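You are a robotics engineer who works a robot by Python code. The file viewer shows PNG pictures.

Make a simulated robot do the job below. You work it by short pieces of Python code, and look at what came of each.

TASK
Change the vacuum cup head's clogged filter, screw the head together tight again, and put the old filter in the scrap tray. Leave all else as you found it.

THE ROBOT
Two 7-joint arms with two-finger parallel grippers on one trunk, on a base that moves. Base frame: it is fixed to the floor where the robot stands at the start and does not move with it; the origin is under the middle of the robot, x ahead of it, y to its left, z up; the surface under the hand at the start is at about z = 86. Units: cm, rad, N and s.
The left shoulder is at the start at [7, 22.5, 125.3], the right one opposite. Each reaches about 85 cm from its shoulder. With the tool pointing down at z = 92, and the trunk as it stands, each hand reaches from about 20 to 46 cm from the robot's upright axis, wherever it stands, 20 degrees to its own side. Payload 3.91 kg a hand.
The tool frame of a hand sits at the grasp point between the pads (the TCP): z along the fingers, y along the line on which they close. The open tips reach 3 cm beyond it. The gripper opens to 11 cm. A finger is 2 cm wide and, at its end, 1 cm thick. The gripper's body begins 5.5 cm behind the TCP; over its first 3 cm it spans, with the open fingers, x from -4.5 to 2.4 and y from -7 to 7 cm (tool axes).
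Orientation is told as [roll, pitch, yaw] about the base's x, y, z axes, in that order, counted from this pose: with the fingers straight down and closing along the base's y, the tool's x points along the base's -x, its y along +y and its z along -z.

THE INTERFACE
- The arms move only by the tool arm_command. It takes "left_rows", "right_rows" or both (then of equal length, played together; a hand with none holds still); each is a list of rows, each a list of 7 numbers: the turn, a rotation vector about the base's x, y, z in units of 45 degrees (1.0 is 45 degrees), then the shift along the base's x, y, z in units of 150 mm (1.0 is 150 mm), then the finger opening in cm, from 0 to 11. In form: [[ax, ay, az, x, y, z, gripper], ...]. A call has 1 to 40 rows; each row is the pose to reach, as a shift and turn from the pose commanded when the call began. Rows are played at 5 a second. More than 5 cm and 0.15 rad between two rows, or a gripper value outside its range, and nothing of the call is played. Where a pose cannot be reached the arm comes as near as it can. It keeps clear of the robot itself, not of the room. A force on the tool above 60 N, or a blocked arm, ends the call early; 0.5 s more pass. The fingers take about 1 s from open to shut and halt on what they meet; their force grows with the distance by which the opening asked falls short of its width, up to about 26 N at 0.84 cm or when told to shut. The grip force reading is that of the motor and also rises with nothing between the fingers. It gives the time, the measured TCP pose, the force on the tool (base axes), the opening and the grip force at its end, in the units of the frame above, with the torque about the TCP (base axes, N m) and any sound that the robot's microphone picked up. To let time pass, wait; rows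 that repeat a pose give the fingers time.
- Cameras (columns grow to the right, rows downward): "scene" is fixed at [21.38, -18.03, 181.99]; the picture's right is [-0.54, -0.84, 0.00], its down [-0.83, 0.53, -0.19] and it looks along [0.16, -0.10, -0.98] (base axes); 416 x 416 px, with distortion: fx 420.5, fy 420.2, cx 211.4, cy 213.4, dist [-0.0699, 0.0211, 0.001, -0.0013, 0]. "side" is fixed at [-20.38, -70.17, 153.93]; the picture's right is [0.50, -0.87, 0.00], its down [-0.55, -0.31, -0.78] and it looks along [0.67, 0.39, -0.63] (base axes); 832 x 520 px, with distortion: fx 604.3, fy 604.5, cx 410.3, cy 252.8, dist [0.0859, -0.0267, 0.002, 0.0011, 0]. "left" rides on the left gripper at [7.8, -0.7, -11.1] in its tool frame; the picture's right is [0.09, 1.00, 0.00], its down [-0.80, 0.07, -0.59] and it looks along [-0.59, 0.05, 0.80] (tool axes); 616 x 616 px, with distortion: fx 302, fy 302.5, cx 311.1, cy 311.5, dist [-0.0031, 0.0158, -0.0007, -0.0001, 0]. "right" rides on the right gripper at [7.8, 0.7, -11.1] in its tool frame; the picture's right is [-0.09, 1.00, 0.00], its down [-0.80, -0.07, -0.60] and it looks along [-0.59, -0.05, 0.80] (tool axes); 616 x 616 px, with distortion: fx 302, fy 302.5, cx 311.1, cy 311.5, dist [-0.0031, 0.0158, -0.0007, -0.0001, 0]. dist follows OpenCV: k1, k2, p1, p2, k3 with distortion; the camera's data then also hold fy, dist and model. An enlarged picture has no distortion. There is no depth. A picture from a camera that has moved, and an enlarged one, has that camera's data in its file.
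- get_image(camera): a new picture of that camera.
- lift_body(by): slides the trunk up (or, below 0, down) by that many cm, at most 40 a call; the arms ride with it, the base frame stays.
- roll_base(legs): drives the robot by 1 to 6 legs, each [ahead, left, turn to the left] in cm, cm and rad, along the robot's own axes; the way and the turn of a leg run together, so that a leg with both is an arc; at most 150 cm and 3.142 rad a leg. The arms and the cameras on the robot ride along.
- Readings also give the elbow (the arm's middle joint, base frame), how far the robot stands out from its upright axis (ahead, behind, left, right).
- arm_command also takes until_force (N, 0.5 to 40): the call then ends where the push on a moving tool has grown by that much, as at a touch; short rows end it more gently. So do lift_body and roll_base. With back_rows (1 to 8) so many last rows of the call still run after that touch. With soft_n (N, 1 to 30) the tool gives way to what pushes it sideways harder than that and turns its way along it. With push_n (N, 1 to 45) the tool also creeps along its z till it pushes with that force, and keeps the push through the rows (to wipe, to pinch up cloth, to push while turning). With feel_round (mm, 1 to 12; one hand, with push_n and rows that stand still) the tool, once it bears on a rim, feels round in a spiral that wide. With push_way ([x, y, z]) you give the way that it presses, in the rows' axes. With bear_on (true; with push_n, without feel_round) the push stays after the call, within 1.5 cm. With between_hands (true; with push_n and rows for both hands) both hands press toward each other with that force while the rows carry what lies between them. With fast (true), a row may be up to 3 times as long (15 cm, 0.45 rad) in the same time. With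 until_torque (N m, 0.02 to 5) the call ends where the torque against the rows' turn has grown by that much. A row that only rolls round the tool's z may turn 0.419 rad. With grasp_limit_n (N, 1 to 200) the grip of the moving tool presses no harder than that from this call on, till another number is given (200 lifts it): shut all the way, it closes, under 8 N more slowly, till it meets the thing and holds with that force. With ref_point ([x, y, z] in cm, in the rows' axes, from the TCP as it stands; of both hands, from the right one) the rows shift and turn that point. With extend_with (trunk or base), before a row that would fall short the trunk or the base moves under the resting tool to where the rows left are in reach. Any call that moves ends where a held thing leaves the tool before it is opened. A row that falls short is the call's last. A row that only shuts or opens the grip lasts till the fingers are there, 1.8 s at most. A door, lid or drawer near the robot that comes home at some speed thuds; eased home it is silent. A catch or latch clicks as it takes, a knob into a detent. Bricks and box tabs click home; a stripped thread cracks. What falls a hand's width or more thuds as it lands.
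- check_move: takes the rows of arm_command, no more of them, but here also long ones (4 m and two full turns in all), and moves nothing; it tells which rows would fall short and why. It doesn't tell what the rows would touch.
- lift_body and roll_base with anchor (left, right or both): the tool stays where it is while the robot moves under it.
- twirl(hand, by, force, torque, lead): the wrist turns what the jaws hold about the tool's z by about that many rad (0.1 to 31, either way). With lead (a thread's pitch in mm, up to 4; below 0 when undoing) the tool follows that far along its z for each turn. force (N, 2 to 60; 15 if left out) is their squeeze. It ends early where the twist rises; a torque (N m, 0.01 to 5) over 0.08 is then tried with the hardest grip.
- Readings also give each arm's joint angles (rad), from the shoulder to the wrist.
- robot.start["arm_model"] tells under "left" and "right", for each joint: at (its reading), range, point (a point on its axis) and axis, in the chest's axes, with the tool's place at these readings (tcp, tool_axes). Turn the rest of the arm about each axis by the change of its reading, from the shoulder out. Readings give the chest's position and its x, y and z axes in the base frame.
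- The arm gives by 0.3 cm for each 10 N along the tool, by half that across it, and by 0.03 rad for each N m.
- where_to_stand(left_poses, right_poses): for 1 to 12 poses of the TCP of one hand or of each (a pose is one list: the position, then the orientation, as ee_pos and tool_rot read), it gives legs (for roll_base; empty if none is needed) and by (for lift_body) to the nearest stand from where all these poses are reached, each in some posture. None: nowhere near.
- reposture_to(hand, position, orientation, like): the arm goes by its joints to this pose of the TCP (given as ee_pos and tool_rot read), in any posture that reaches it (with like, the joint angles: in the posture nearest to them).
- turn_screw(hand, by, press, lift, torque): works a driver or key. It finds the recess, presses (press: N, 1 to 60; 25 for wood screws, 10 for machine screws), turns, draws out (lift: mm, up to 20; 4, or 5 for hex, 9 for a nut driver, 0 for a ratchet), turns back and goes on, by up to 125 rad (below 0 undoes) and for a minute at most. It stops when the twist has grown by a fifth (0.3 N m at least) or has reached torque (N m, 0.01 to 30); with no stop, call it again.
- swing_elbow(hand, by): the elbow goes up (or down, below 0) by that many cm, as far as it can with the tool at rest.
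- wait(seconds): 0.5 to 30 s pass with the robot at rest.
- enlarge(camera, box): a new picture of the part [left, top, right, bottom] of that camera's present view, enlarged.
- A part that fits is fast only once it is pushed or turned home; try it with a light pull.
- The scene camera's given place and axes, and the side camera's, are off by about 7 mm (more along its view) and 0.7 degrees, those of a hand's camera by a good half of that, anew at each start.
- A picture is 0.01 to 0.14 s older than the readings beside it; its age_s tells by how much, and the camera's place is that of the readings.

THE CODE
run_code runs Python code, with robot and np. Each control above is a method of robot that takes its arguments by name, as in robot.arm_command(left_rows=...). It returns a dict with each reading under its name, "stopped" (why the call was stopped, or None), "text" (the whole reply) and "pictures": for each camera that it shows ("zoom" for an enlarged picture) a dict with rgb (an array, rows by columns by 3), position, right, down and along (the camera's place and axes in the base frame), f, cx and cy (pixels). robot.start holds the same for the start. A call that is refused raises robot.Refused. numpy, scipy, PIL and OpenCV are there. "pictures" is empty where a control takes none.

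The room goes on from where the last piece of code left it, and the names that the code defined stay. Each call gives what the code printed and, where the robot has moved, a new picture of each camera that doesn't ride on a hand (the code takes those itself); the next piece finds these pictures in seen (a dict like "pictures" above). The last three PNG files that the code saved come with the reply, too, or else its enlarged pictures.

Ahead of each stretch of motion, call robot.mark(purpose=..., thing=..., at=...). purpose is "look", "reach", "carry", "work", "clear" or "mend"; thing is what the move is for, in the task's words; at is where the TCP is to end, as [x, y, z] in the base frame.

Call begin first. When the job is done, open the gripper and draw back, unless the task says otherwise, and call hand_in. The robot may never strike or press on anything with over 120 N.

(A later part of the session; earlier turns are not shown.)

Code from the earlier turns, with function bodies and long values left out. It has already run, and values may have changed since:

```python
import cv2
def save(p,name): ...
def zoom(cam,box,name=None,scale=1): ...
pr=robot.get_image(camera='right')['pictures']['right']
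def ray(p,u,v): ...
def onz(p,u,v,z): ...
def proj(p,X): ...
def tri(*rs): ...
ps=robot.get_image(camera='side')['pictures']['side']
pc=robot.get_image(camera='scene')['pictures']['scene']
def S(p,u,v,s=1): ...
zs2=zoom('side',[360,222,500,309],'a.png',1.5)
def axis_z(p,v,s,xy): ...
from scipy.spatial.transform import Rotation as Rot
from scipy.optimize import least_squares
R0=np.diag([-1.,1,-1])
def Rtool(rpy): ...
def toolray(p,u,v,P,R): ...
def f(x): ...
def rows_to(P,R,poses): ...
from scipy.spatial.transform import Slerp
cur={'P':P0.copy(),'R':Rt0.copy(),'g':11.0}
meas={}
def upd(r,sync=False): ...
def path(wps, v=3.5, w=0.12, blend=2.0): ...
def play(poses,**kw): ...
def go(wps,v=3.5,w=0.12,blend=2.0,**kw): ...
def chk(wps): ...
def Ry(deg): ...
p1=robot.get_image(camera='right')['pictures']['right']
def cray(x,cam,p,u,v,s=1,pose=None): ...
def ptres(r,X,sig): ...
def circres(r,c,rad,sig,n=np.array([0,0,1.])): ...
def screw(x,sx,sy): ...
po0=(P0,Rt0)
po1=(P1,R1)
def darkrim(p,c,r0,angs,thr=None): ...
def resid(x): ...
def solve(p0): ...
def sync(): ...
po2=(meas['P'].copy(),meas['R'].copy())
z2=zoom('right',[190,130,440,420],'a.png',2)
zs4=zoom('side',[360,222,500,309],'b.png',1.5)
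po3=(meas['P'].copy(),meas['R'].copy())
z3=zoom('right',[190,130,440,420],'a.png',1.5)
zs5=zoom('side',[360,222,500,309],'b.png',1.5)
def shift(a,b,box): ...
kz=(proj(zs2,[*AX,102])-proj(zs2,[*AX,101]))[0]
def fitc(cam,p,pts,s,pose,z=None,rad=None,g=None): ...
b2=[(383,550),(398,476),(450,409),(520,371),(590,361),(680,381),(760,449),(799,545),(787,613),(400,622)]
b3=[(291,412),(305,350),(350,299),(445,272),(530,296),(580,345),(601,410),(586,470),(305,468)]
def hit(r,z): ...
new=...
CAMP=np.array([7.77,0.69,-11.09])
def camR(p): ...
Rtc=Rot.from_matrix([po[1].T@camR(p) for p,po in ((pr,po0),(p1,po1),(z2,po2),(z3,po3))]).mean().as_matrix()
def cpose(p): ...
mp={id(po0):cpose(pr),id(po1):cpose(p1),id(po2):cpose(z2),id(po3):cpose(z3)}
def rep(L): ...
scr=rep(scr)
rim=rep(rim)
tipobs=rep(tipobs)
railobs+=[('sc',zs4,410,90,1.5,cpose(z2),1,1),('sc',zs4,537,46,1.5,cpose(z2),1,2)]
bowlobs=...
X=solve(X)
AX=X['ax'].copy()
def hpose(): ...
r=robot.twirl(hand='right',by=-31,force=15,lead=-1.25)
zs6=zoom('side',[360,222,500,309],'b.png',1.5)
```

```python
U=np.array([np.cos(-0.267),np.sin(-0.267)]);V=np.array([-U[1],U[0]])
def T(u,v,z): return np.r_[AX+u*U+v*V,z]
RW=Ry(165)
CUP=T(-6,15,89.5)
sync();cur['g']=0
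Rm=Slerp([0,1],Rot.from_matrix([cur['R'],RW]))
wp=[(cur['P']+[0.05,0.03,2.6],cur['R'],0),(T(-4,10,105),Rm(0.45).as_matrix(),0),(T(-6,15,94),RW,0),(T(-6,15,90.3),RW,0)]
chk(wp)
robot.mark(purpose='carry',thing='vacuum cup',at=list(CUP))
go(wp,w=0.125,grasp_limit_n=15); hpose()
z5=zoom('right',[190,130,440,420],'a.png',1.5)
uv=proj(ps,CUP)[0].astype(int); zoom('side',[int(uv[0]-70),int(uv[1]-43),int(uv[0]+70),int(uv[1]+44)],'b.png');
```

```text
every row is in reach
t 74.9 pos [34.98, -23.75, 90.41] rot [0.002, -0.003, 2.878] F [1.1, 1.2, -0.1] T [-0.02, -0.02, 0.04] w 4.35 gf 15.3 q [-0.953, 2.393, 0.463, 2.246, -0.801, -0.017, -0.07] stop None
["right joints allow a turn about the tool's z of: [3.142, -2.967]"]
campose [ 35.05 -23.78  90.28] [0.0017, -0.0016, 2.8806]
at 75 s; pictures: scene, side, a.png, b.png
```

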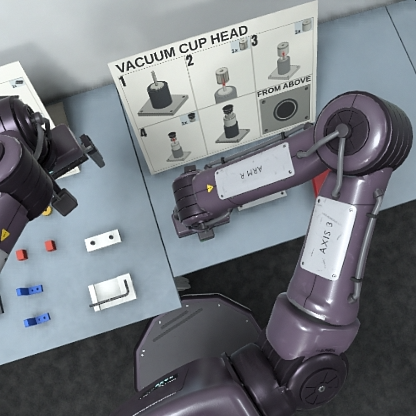

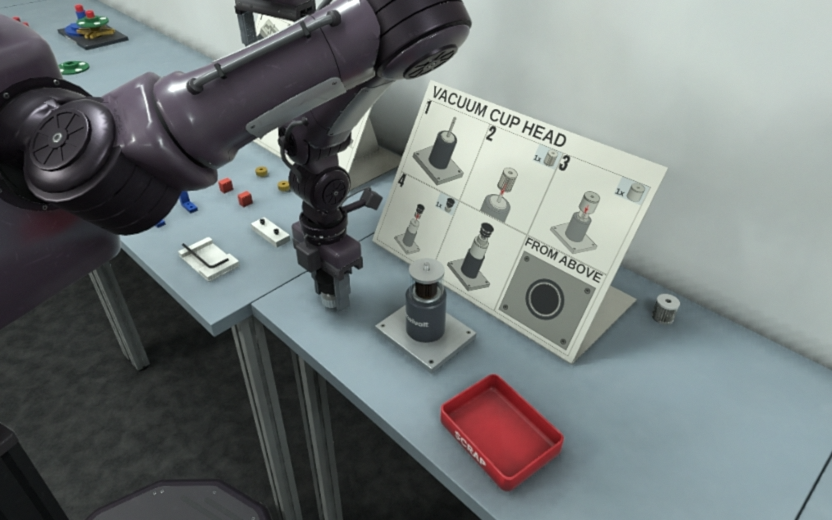

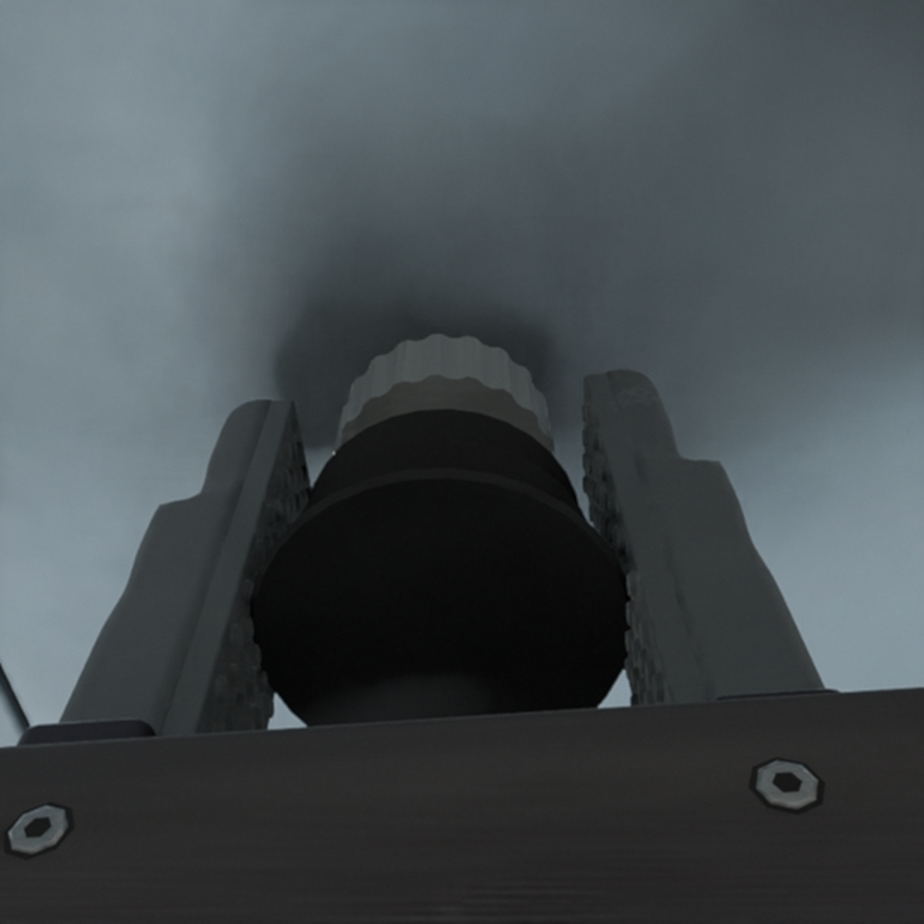

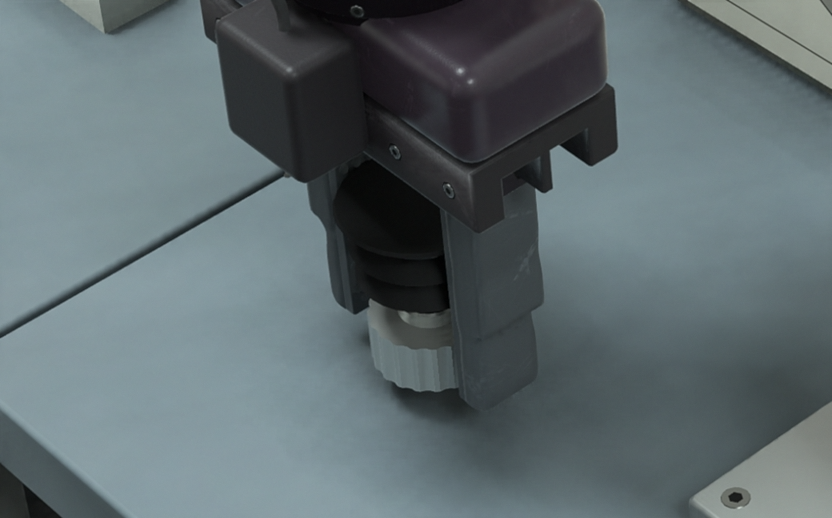

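```python
def down(d,step=0.15,**kw):
    n=int(round(d/step)); return play([(cur['P']-[0,0,step*(i+1)],cur['R'],cur['g']) for i in range(n)],**kw)
down(1.2,0.15,until_force=2.5); cupset=hpose()
z5=zoom('right',[190,130,440,420],'a.png',1.5)
zs7=zoom('side',[360,222,500,309],'b.png',1.5)
```

```text
t 77.2 pos [34.96, -23.7, 89.41] rot [0.0, -0.003, 2.88] F [0.6, 0.1, -0.1] T [-0.01, 0.02, 0.02] w 4.35 gf 15.9 q [-0.986, 2.403, 0.459, 2.229, -0.78, -0.037, -0.077] stop stopped in row 8 (right hand): the force on the tool changed by as much as was asked; the commanded pose now lies on the row's line, as far along as the tool got
["right joints allow a turn about the tool's z of: [3.142, -2.967]", "stopped in row 8 (right hand): the force on the tool changed by as much as was asked; the commanded pose now lies on the row's line, as far along as the tool got"]
campose [ 35.08 -23.74  89.31] [0.0007, -0.002, 2.8804]
at 77 s; pictures: scene, side, a.png, b.png
```

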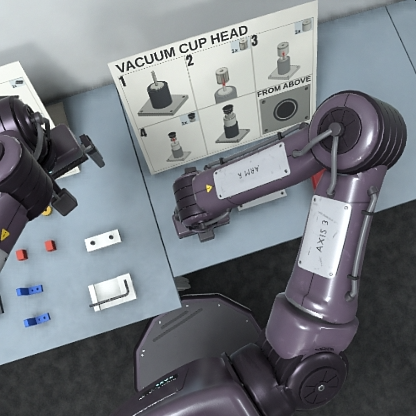

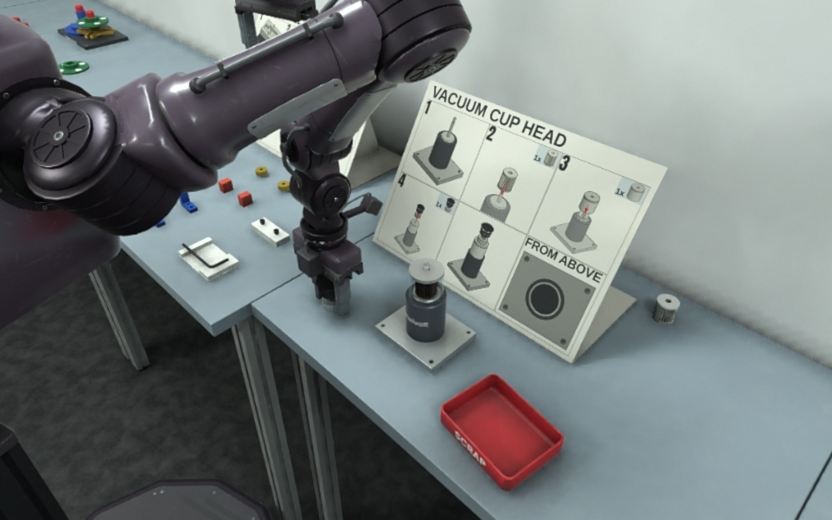

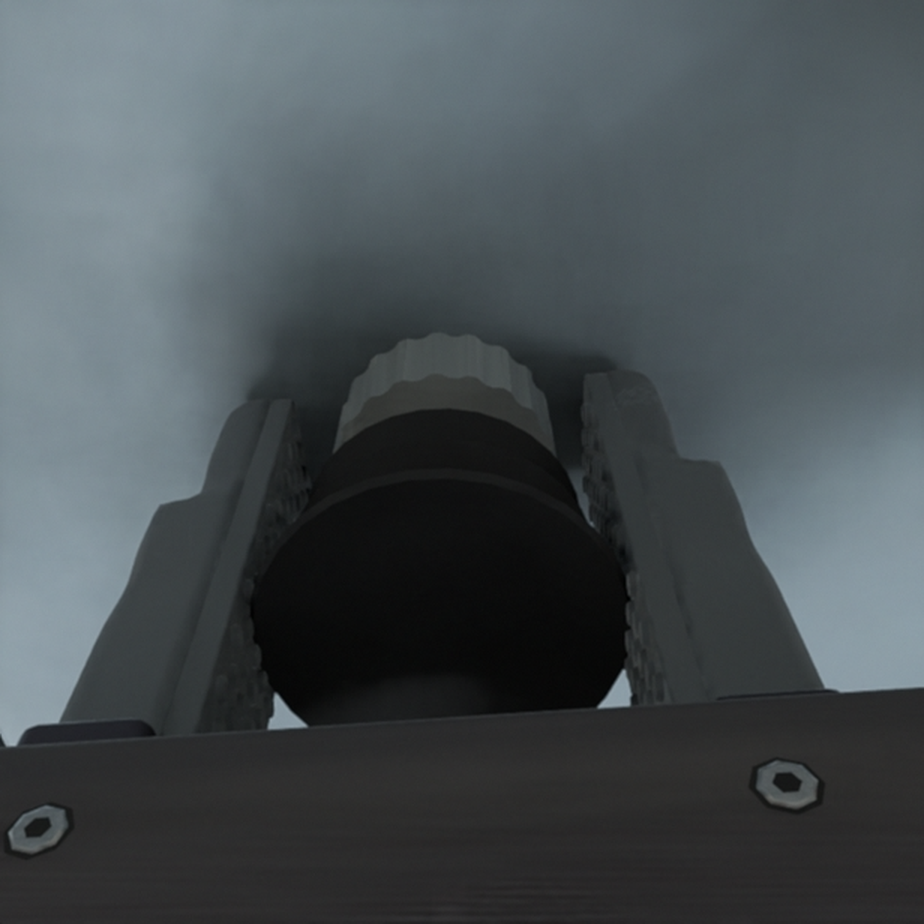

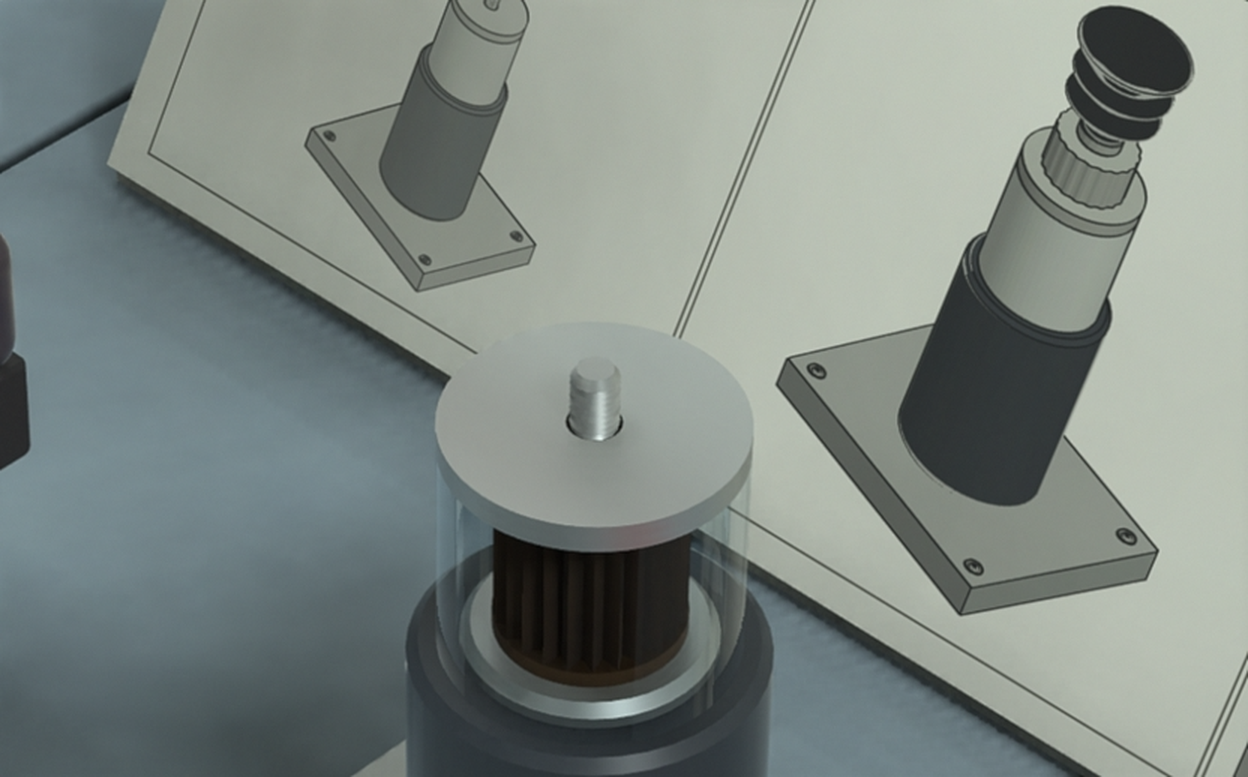

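```python
def grip(g,**kw): return play([(cur['P'],cur['R'],g)],**kw)
sync()
robot.mark(purpose='clear',thing='vacuum cup',at=list(T(-6,15,96)))
grip(6.5)
zcup0=zoom('right',[190,130,440,420]); 
robot.mark(purpose='reach',thing='filter bowl',at=list(T(0,0,98.4)))
wp=[(T(-6,15,97),RW,6.5),(T(-3.5,9,104.8),RW,7),(T(0,0,104.8),RW,7),(T(0,0,98.4),RW,6.6)]
go(wp,v=3); hpose()
z6=zoom('right',[190,130,440,420],'a.png',1.5)
zs8=zoom('side',[290,222,500,353],'b.png',1.5)
```

```text
t 78.0 pos [34.94, -23.72, 89.38] rot [0.0, -0.005, 2.88] F [0.2, 0.6, 0.4] T [-0.02, -0.02, 0.0] w 6.57 gf 0.0 q [-0.986, 2.402, 0.459, 2.231, -0.78, -0.037, -0.077] stop None
["right joints allow a turn about the tool's z of: [3.142, -2.967]"]
t 81.0 pos [36.89, -39.57, 98.43] rot [-0.002, -0.004, 2.882] F [-0.1, 0.0, 0.1] T [-0.02, -0.01, -0.02] w 6.65 gf 0.0 q [-0.271, 2.026, -0.014, 2.105, -1.084, 0.223, -0.66] stop None
["right joints allow a turn about the tool's z of: [3.665, -2.443]"]
campose [ 36.93 -39.68  98.45] [-0.001, -0.0042, 2.8817]
at 81 s; pictures: scene, side, a.png, b.png
```

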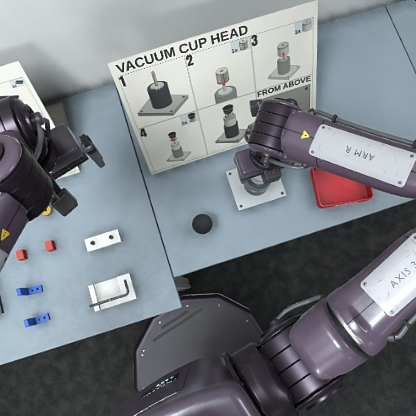

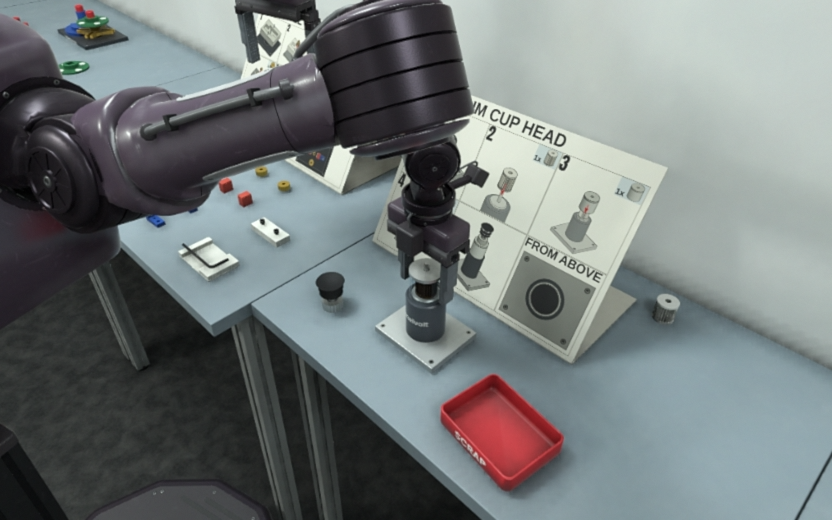

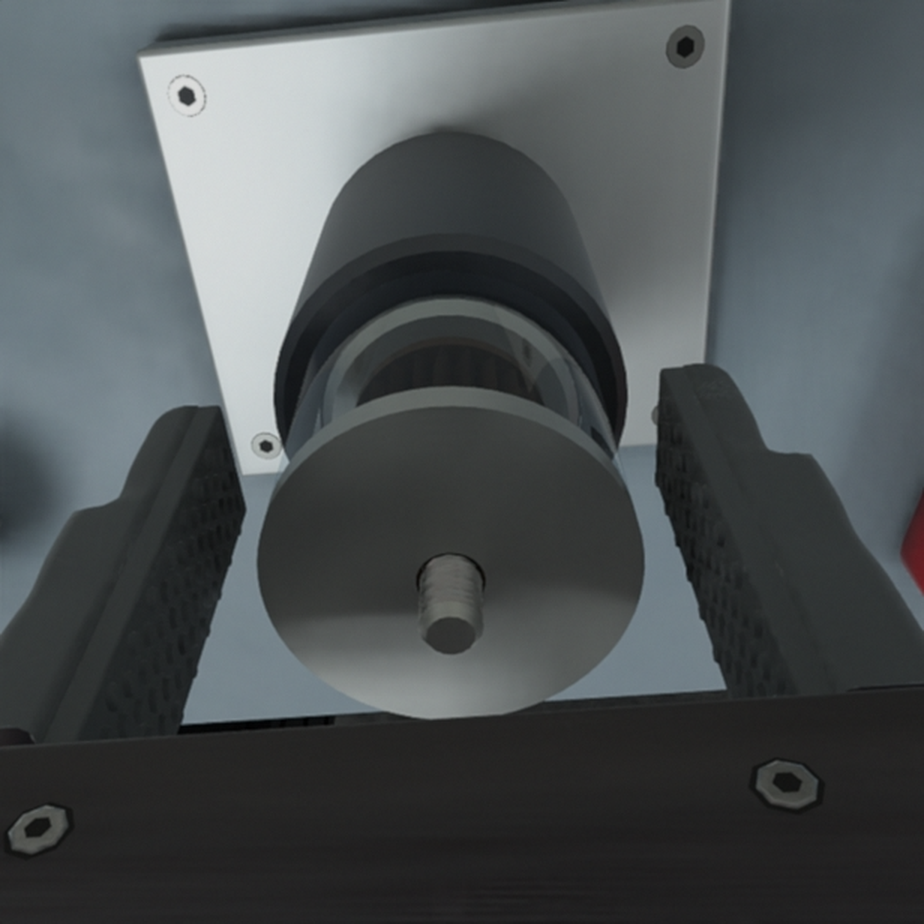

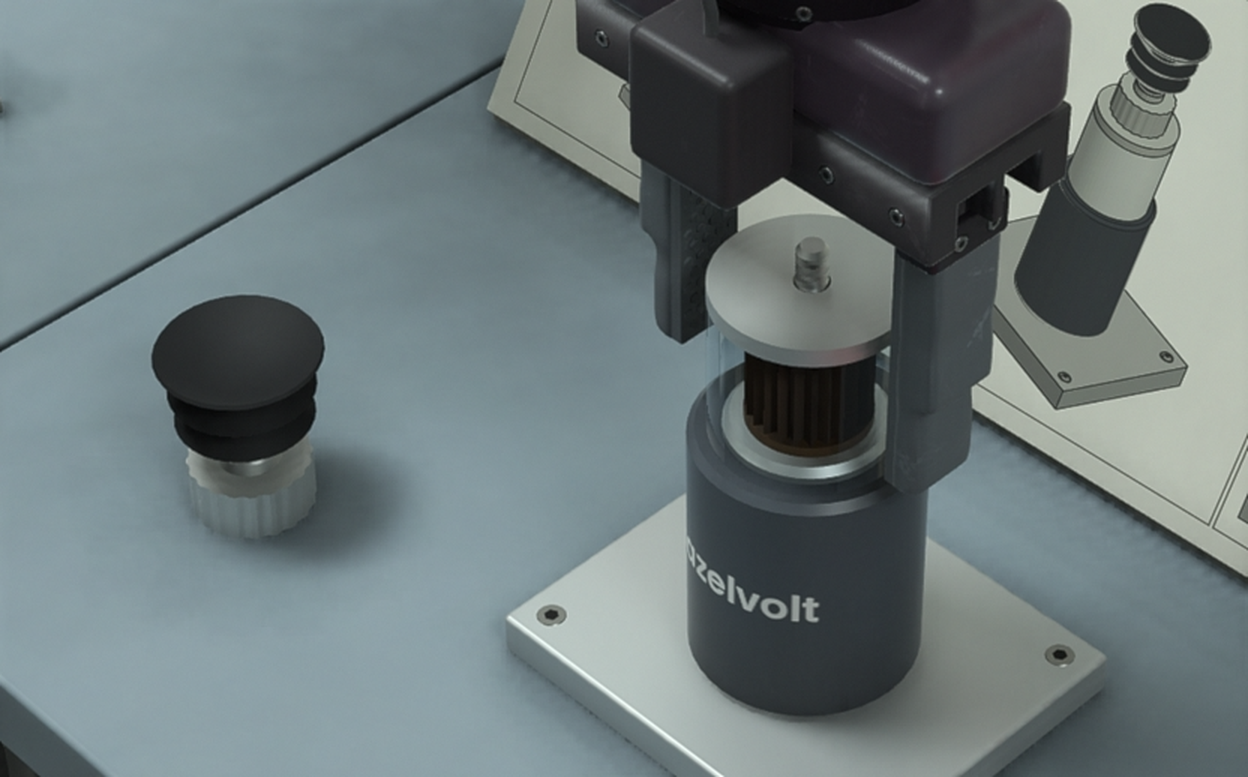

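```python
grip(0,grasp_limit_n=15); bowlgrip=hpose()
z7=zoom('right',[190,130,440,420])
robot.mark(purpose='carry',thing='filter bowl',at=list(T(2,13,90.4)))
wp=[(cur['P']+[0,0,8.8],RW,0),(T(1.5,10,106),RW,0),(T(2,13,97),RW,0),(T(2,13,91.2),RW,0)]
if 4.6<meas['r']['right_grip_width']<5.1:
    go(wp,v=2.2); hpose()
z8=zoom('right',[190,130,440,420],'a.png',1.5)
zs9=zoom('side',[290,222,500,353],'b.png',1.5)
```

```text
t 82.7 pos [36.88, -39.59, 98.45] rot [-0.004, -0.002, 2.882] F [0.7, 0.3, -0.6] T [-0.01, -0.01, 0.03] w 4.97 gf 12.8 q [-0.267, 2.025, -0.017, 2.105, -1.084, 0.223, -0.661] stop None
["right joints allow a turn about the tool's z of: [3.665, -2.443]"]
campose [ 36.93 -39.7   98.47] [-0.0024, -0.0027, 2.8818]
t 86.8 pos [42.22, -27.69, 91.15] rot [-0.004, -0.004, 2.882] F [-0.5, -0.5, 0.0] T [-0.04, -0.01, 0.02] w 4.97 gf 15.6 q [-0.93, 2.414, 0.419, 2.007, -0.77, 0.164, -0.241] stop None
["right joints allow a turn about the tool's z of: [3.316, -2.793]"]
campose [ 42.34 -27.78  91.12] [-0.0047, -0.0014, 2.8822]
at 87 s; pictures: scene, side, a.png, b.png
```

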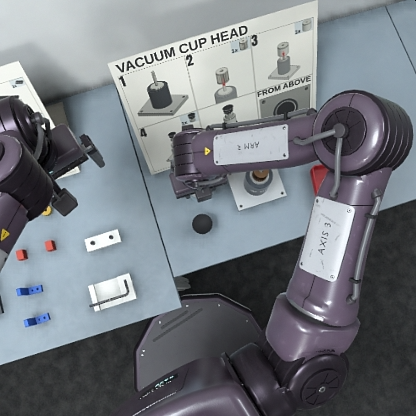

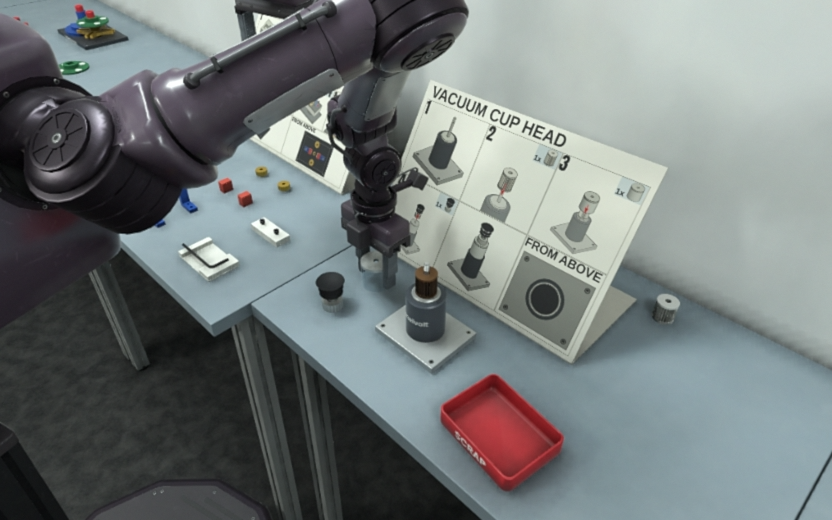

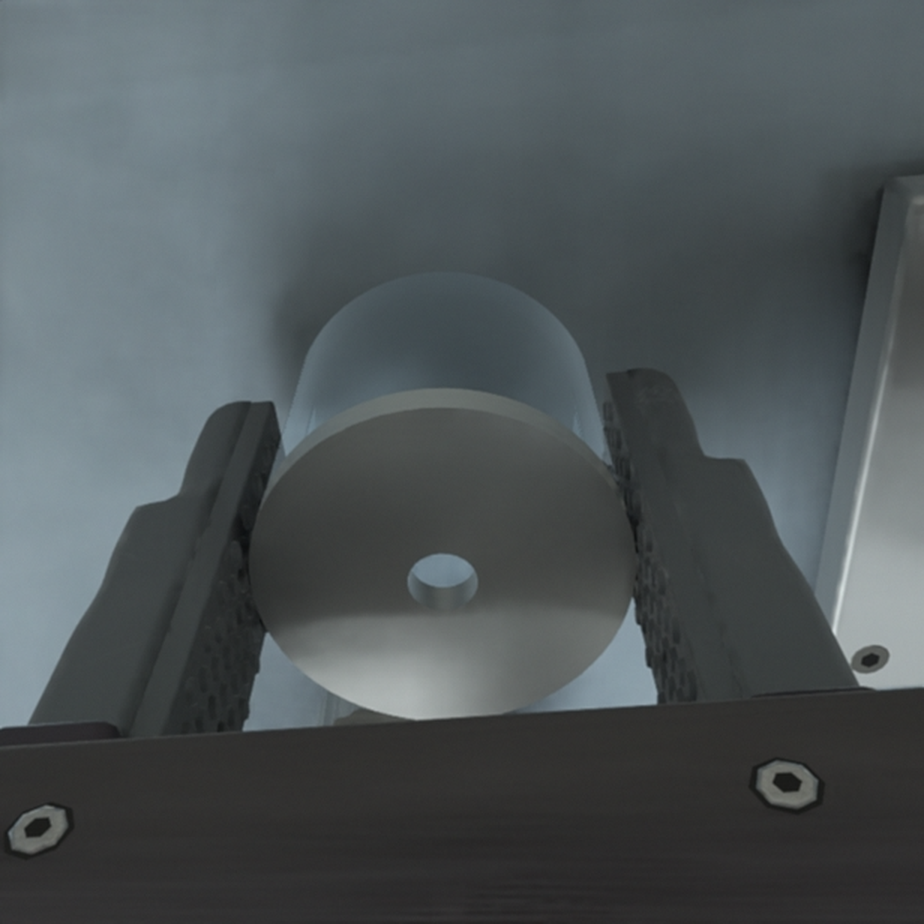

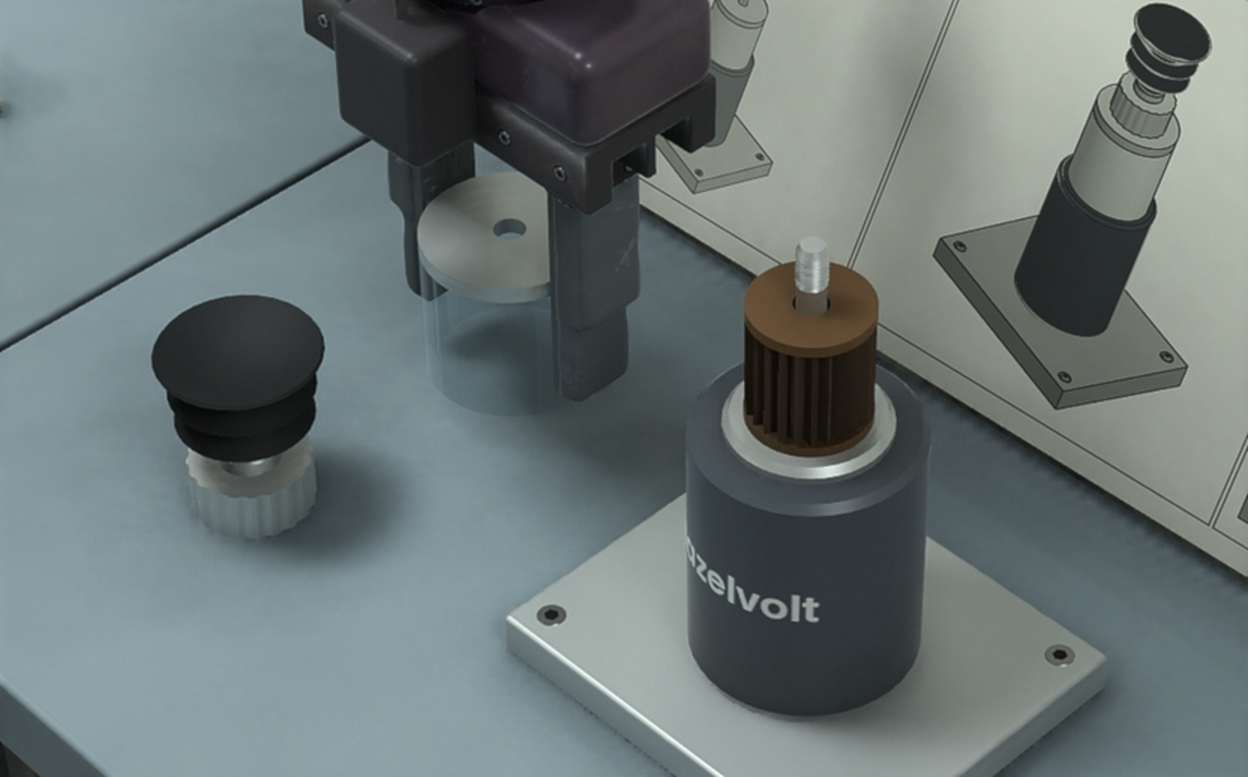

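```python
down(1.5,0.15,until_force=2.5); bowlset=hpose()
z9=zoom('right',[190,130,440,420],'a.png',1)
zs10=zoom('side',[360,222,500,309],'b.png',1.5)
print('filter top',fitc('sc',zs9,[(744,303),(879,305),(812,348),(765,336),(860,336),(770,270),(855,271)],1.5,None,rad=1.6,g=98))
def zon(cam,p,u,v,s,pose,xy):
    o,d=cray(X,cam,p,u,v,s,pose); t=((np.array(xy)-o[:2])@d[:2])/(d[:2]@d[:2]); return o+t*d
print('stud top',zon('sc',zs9,812,244,1.5,None,AX),'filter top',zon('sc',zs9,812,304,1.5,None,AX),'bottom',zon('sc',zs9,809,414,1.5,None,AX))
for (a,b) in (((441,407),(317,206)),((495,374),(311,167)),((564,435),(364,160)),((509,480),(372,197))):
    print(tri(cray(X,'sc',ps,*a),cray(X,'cc',pc,*b)))
```

```text
t 89.3 pos [42.25, -27.68, 89.88] rot [-0.004, -0.004, 2.882] F [0.9, 0.0, -0.4] T [-0.01, -0.02, 0.0] w 4.97 gf 15.4 q [-0.969, 2.423, 0.415, 1.988, -0.747, 0.143, -0.244] stop stopped in row 10 (right hand): the force on the tool changed by as much as was asked; the commanded pose now lies on the row's line, as far along as the tool got
["right joints allow a turn about the tool's z of: [3.316, -2.793]", "stopped in row 10 (right hand): the force on the tool changed by as much as was asked; the commanded pose now lies on the row's line, as far along as the tool got"]
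campose [ 42.39 -27.67  89.93] [-0.0038, -0.0023, 2.8811]
filter top (array([ 36.52, -39.98,  98.68,   1.6 ]), 0.014)
stud top [ 36.91 -39.75 100.14] filter top [ 36.92 -39.78  98.29] bottom [ 36.91 -39.76  94.77]
(array([ 24.68, -48.66,  87.8 ]), [0.18, 0.18])
(array([ 33.03, -52.75,  88.3 ]), [0.13, 0.13])
(array([ 27.56, -64.07,  89.31]), [0.24, 0.24])
(array([ 19.26, -60.53,  88.39]), [0.07, 0.07])
at 89 s; pictures: scene, side, a.png, b.png
```

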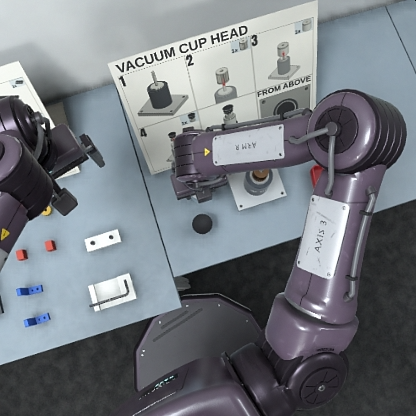

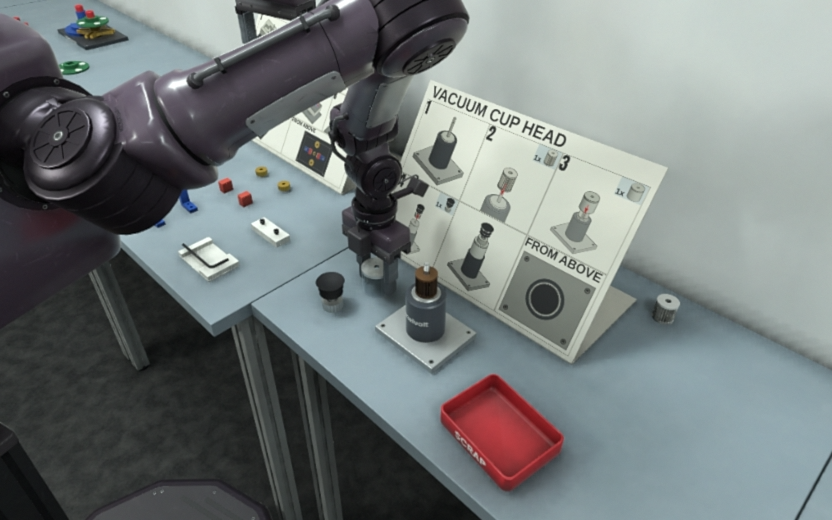

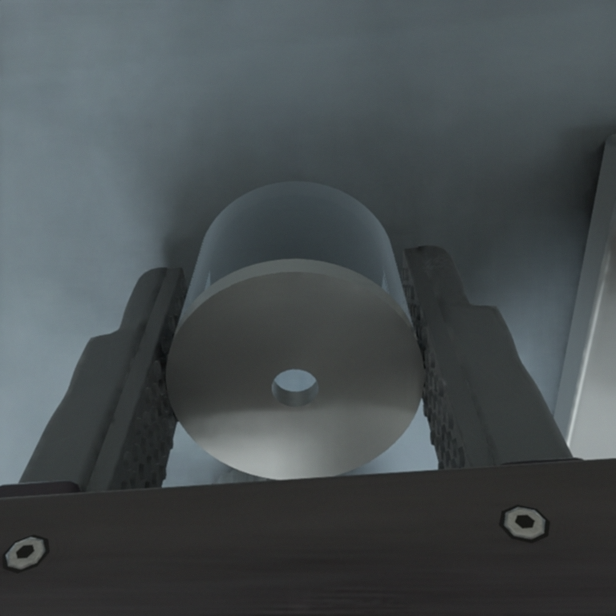

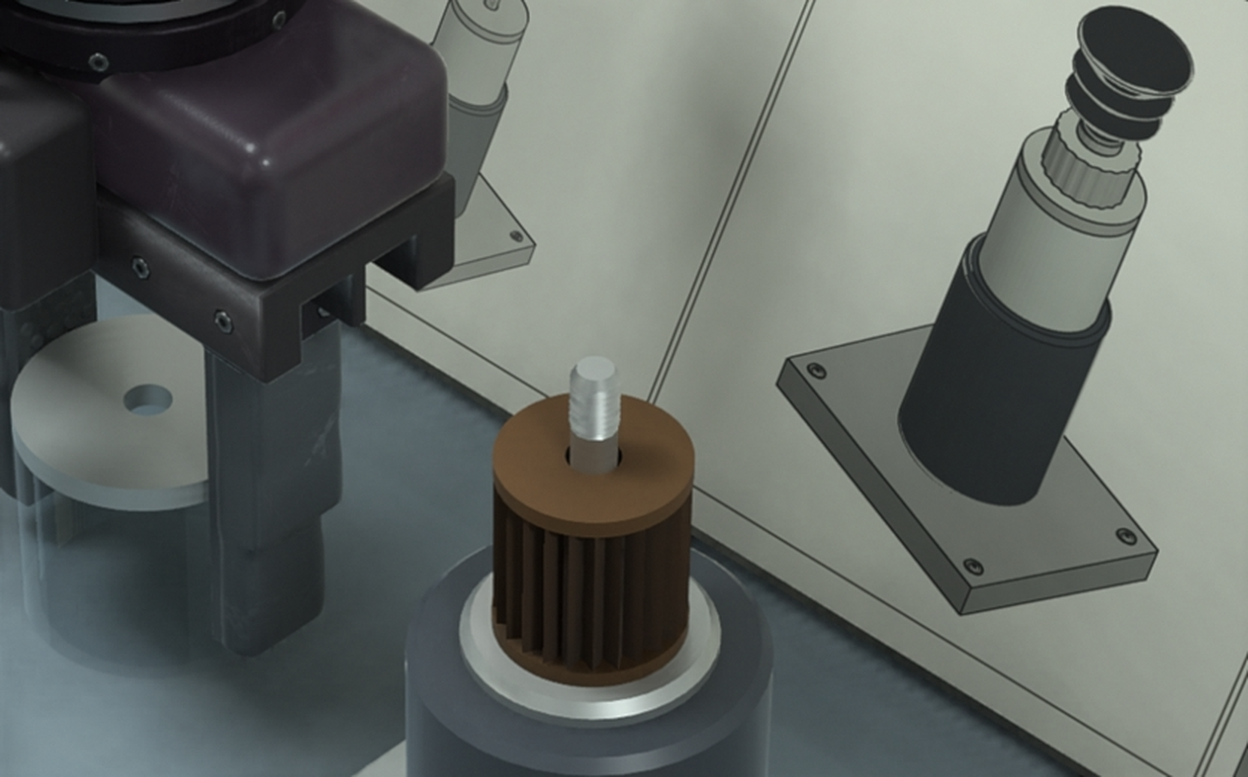

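```python
sync()
robot.mark(purpose='clear',thing='filter bowl',at=list(T(2,13,97)))
grip(6.6)
zbowl0=zoom('right',[190,130,440,420])
robot.mark(purpose='reach',thing='old filter',at=list(T(0,0,98.4)))
wp=[(np.r_[cur['P'][:2],97],RW,6.6),(T(1.3,8.5,104.8),RW,6),(T(0,0,104.8),RW,5.4),(T(0,0,98.4),RW,4.8)]
go(wp,v=3); hpose()
z10=zoom('right',[190,130,440,420],'a.png',1.5)
zs11=zoom('side',[290,222,500,353],'b.png',1.5)
```

```text
t 90.1 pos [42.27, -27.72, 89.88] rot [-0.004, -0.004, 2.882] F [0.2, 1.0, 0.1] T [0.03, 0.02, -0.01] w 6.58 gf 0.0 q [-0.969, 2.421, 0.415, 1.986, -0.747, 0.147, -0.246] stop None
["right joints allow a turn about the tool's z of: [3.316, -2.793]"]
t 92.9 pos [36.74, -39.9, 98.43] rot [0.001, -0.004, 2.877] F [-0.5, 0.3, 0.7] T [0.05, 0.0, -0.01] w 4.75 gf 0.0 q [-0.265, 1.997, -0.002, 2.101, -1.117, 0.209, -0.67] stop None
["right joints allow a turn about the tool's z of: [3.665, -2.443]"]
campose [ 36.91 -39.96  98.38] [0.0005, -0.0025, 2.8783]
at 93 s; pictures: scene, side, a.png, b.png
```

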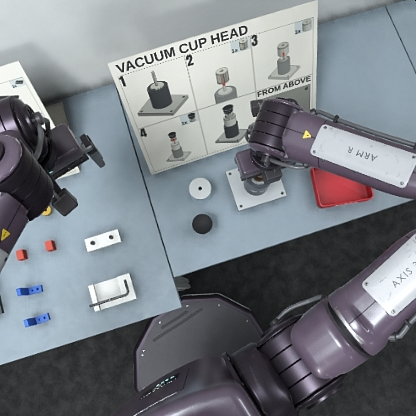

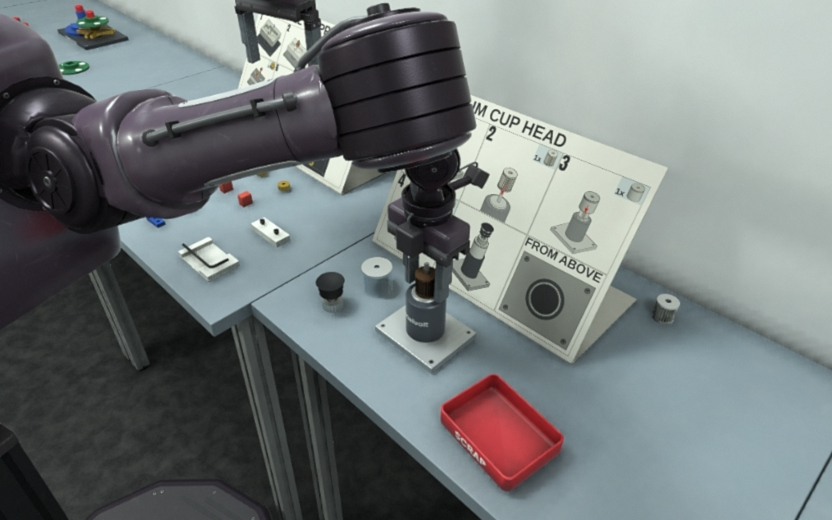

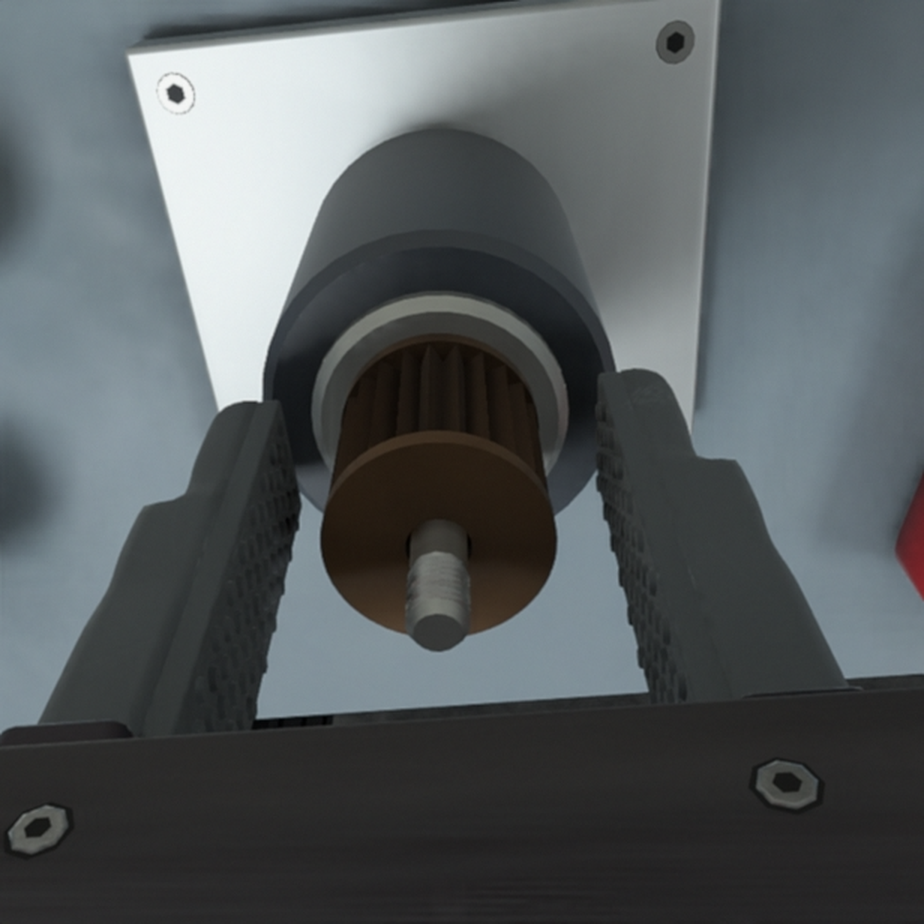

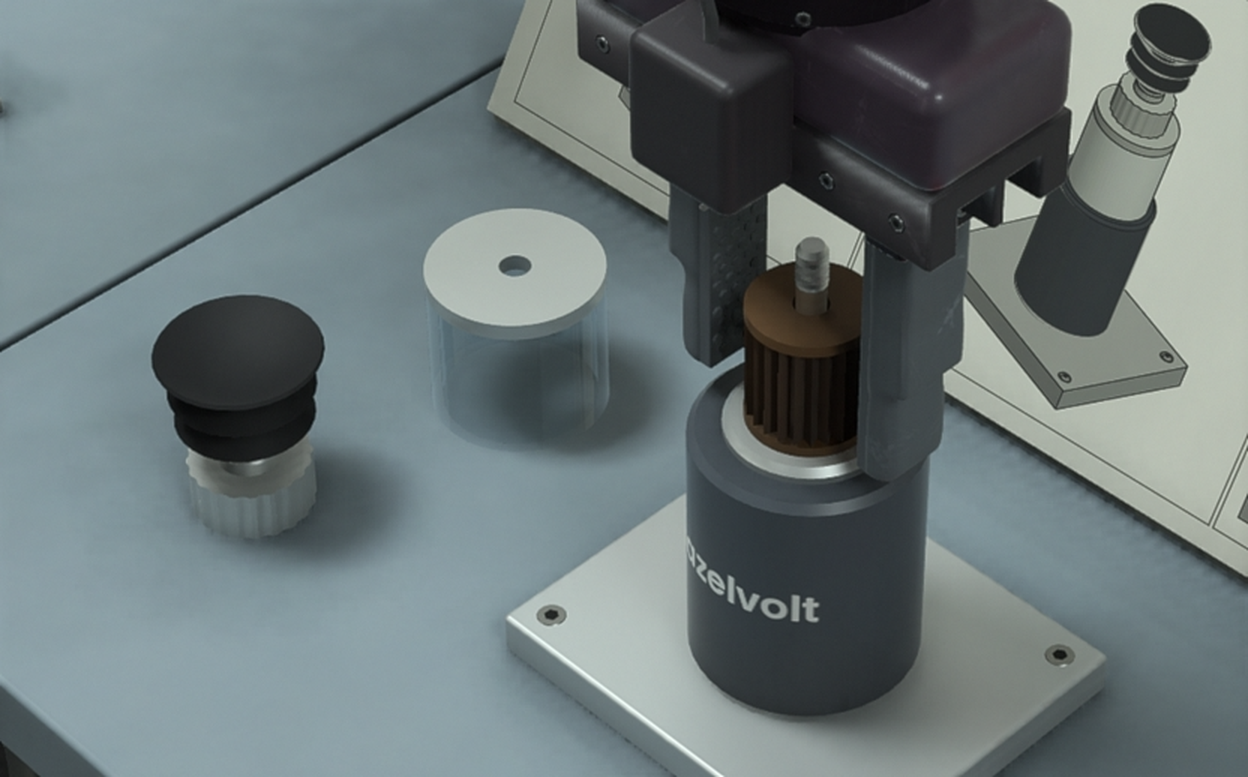

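```python
grip(0,grasp_limit_n=12); oldgrip=hpose()
z11=zoom('right',[190,130,440,420])
TR=np.array([26.1,-56.5,89.9])
wp=[(cur['P']+[0,0.03,8.5],RW,0),([28.5,-52.5,105],RW,0),([26.1,-56.5,96],RW,0),([26.1,-56.5,90.6],RW,0)]
chk(wp)
robot.mark(purpose='carry',thing='old filter',at=list(TR))
if 2.8<meas['r']['right_grip_width']<3.3:
    go(wp,v=2.5); hpose()
    down(1.5,0.15,until_force=2.5); hpose()
save(robot.get_image(camera='right')['pictures']['right'],'a.png')
zs12=zoom('side',[360,222,500,309],'b.png',1.5)
```

```text
t 94.5 pos [36.72, -39.79, 98.52] rot [0.0, 0.001, 2.878] F [0.0, -0.3, -0.1] T [0.01, -0.02, 0.01] w 3.17 gf 10.3 q [-0.258, 1.995, -0.005, 2.103, -1.117, 0.209, -0.67] stop None
["right joints allow a turn about the tool's z of: [3.665, -2.443]"]
campose [ 36.87 -39.84  98.35] [0.0013, 0.0012, 2.879]
every row is in reach
t 98.4 pos [25.82, -56.52, 90.68] rot [0.006, -0.001, 2.879] F [-0.6, 0.4, -0.4] T [-0.03, 0.01, 0.0] w 3.16 gf 10.1 q [0.328, 2.002, -1.049, 1.873, -0.806, 0.197, -1.218] stop None
["right joints allow a turn about the tool's z of: [4.363, -2.269]"]
campose [ 26.04 -56.64  90.57] [0.0047, 0.0018, 2.8782]
t 100.2 pos [25.84, -56.46, 89.93] rot [0.006, -0.001, 2.879] F [0.1, 0.1, 0.6] T [0.02, 0.03, -0.02] w 3.16 gf 10.1 q [0.321, 1.986, -1.052, 1.862, -0.799, 0.187, -1.22] stop stopped in row 7 (right hand): the force on the tool changed by as much as was asked; the commanded pose now lies on the row's line, as far along as the tool got
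["right joints allow a turn about the tool's z of: [4.363, -2.269]", "stopped in row 7 (right hand): the force on the tool changed by as much as was asked; the commanded pose now lies on the row's line, as far along as the tool got"]
campose [ 26.03 -56.63  90.04] [0.0067, 0.0006, 2.878]
at 100 s; pictures: scene, side, a.png, b.png
```

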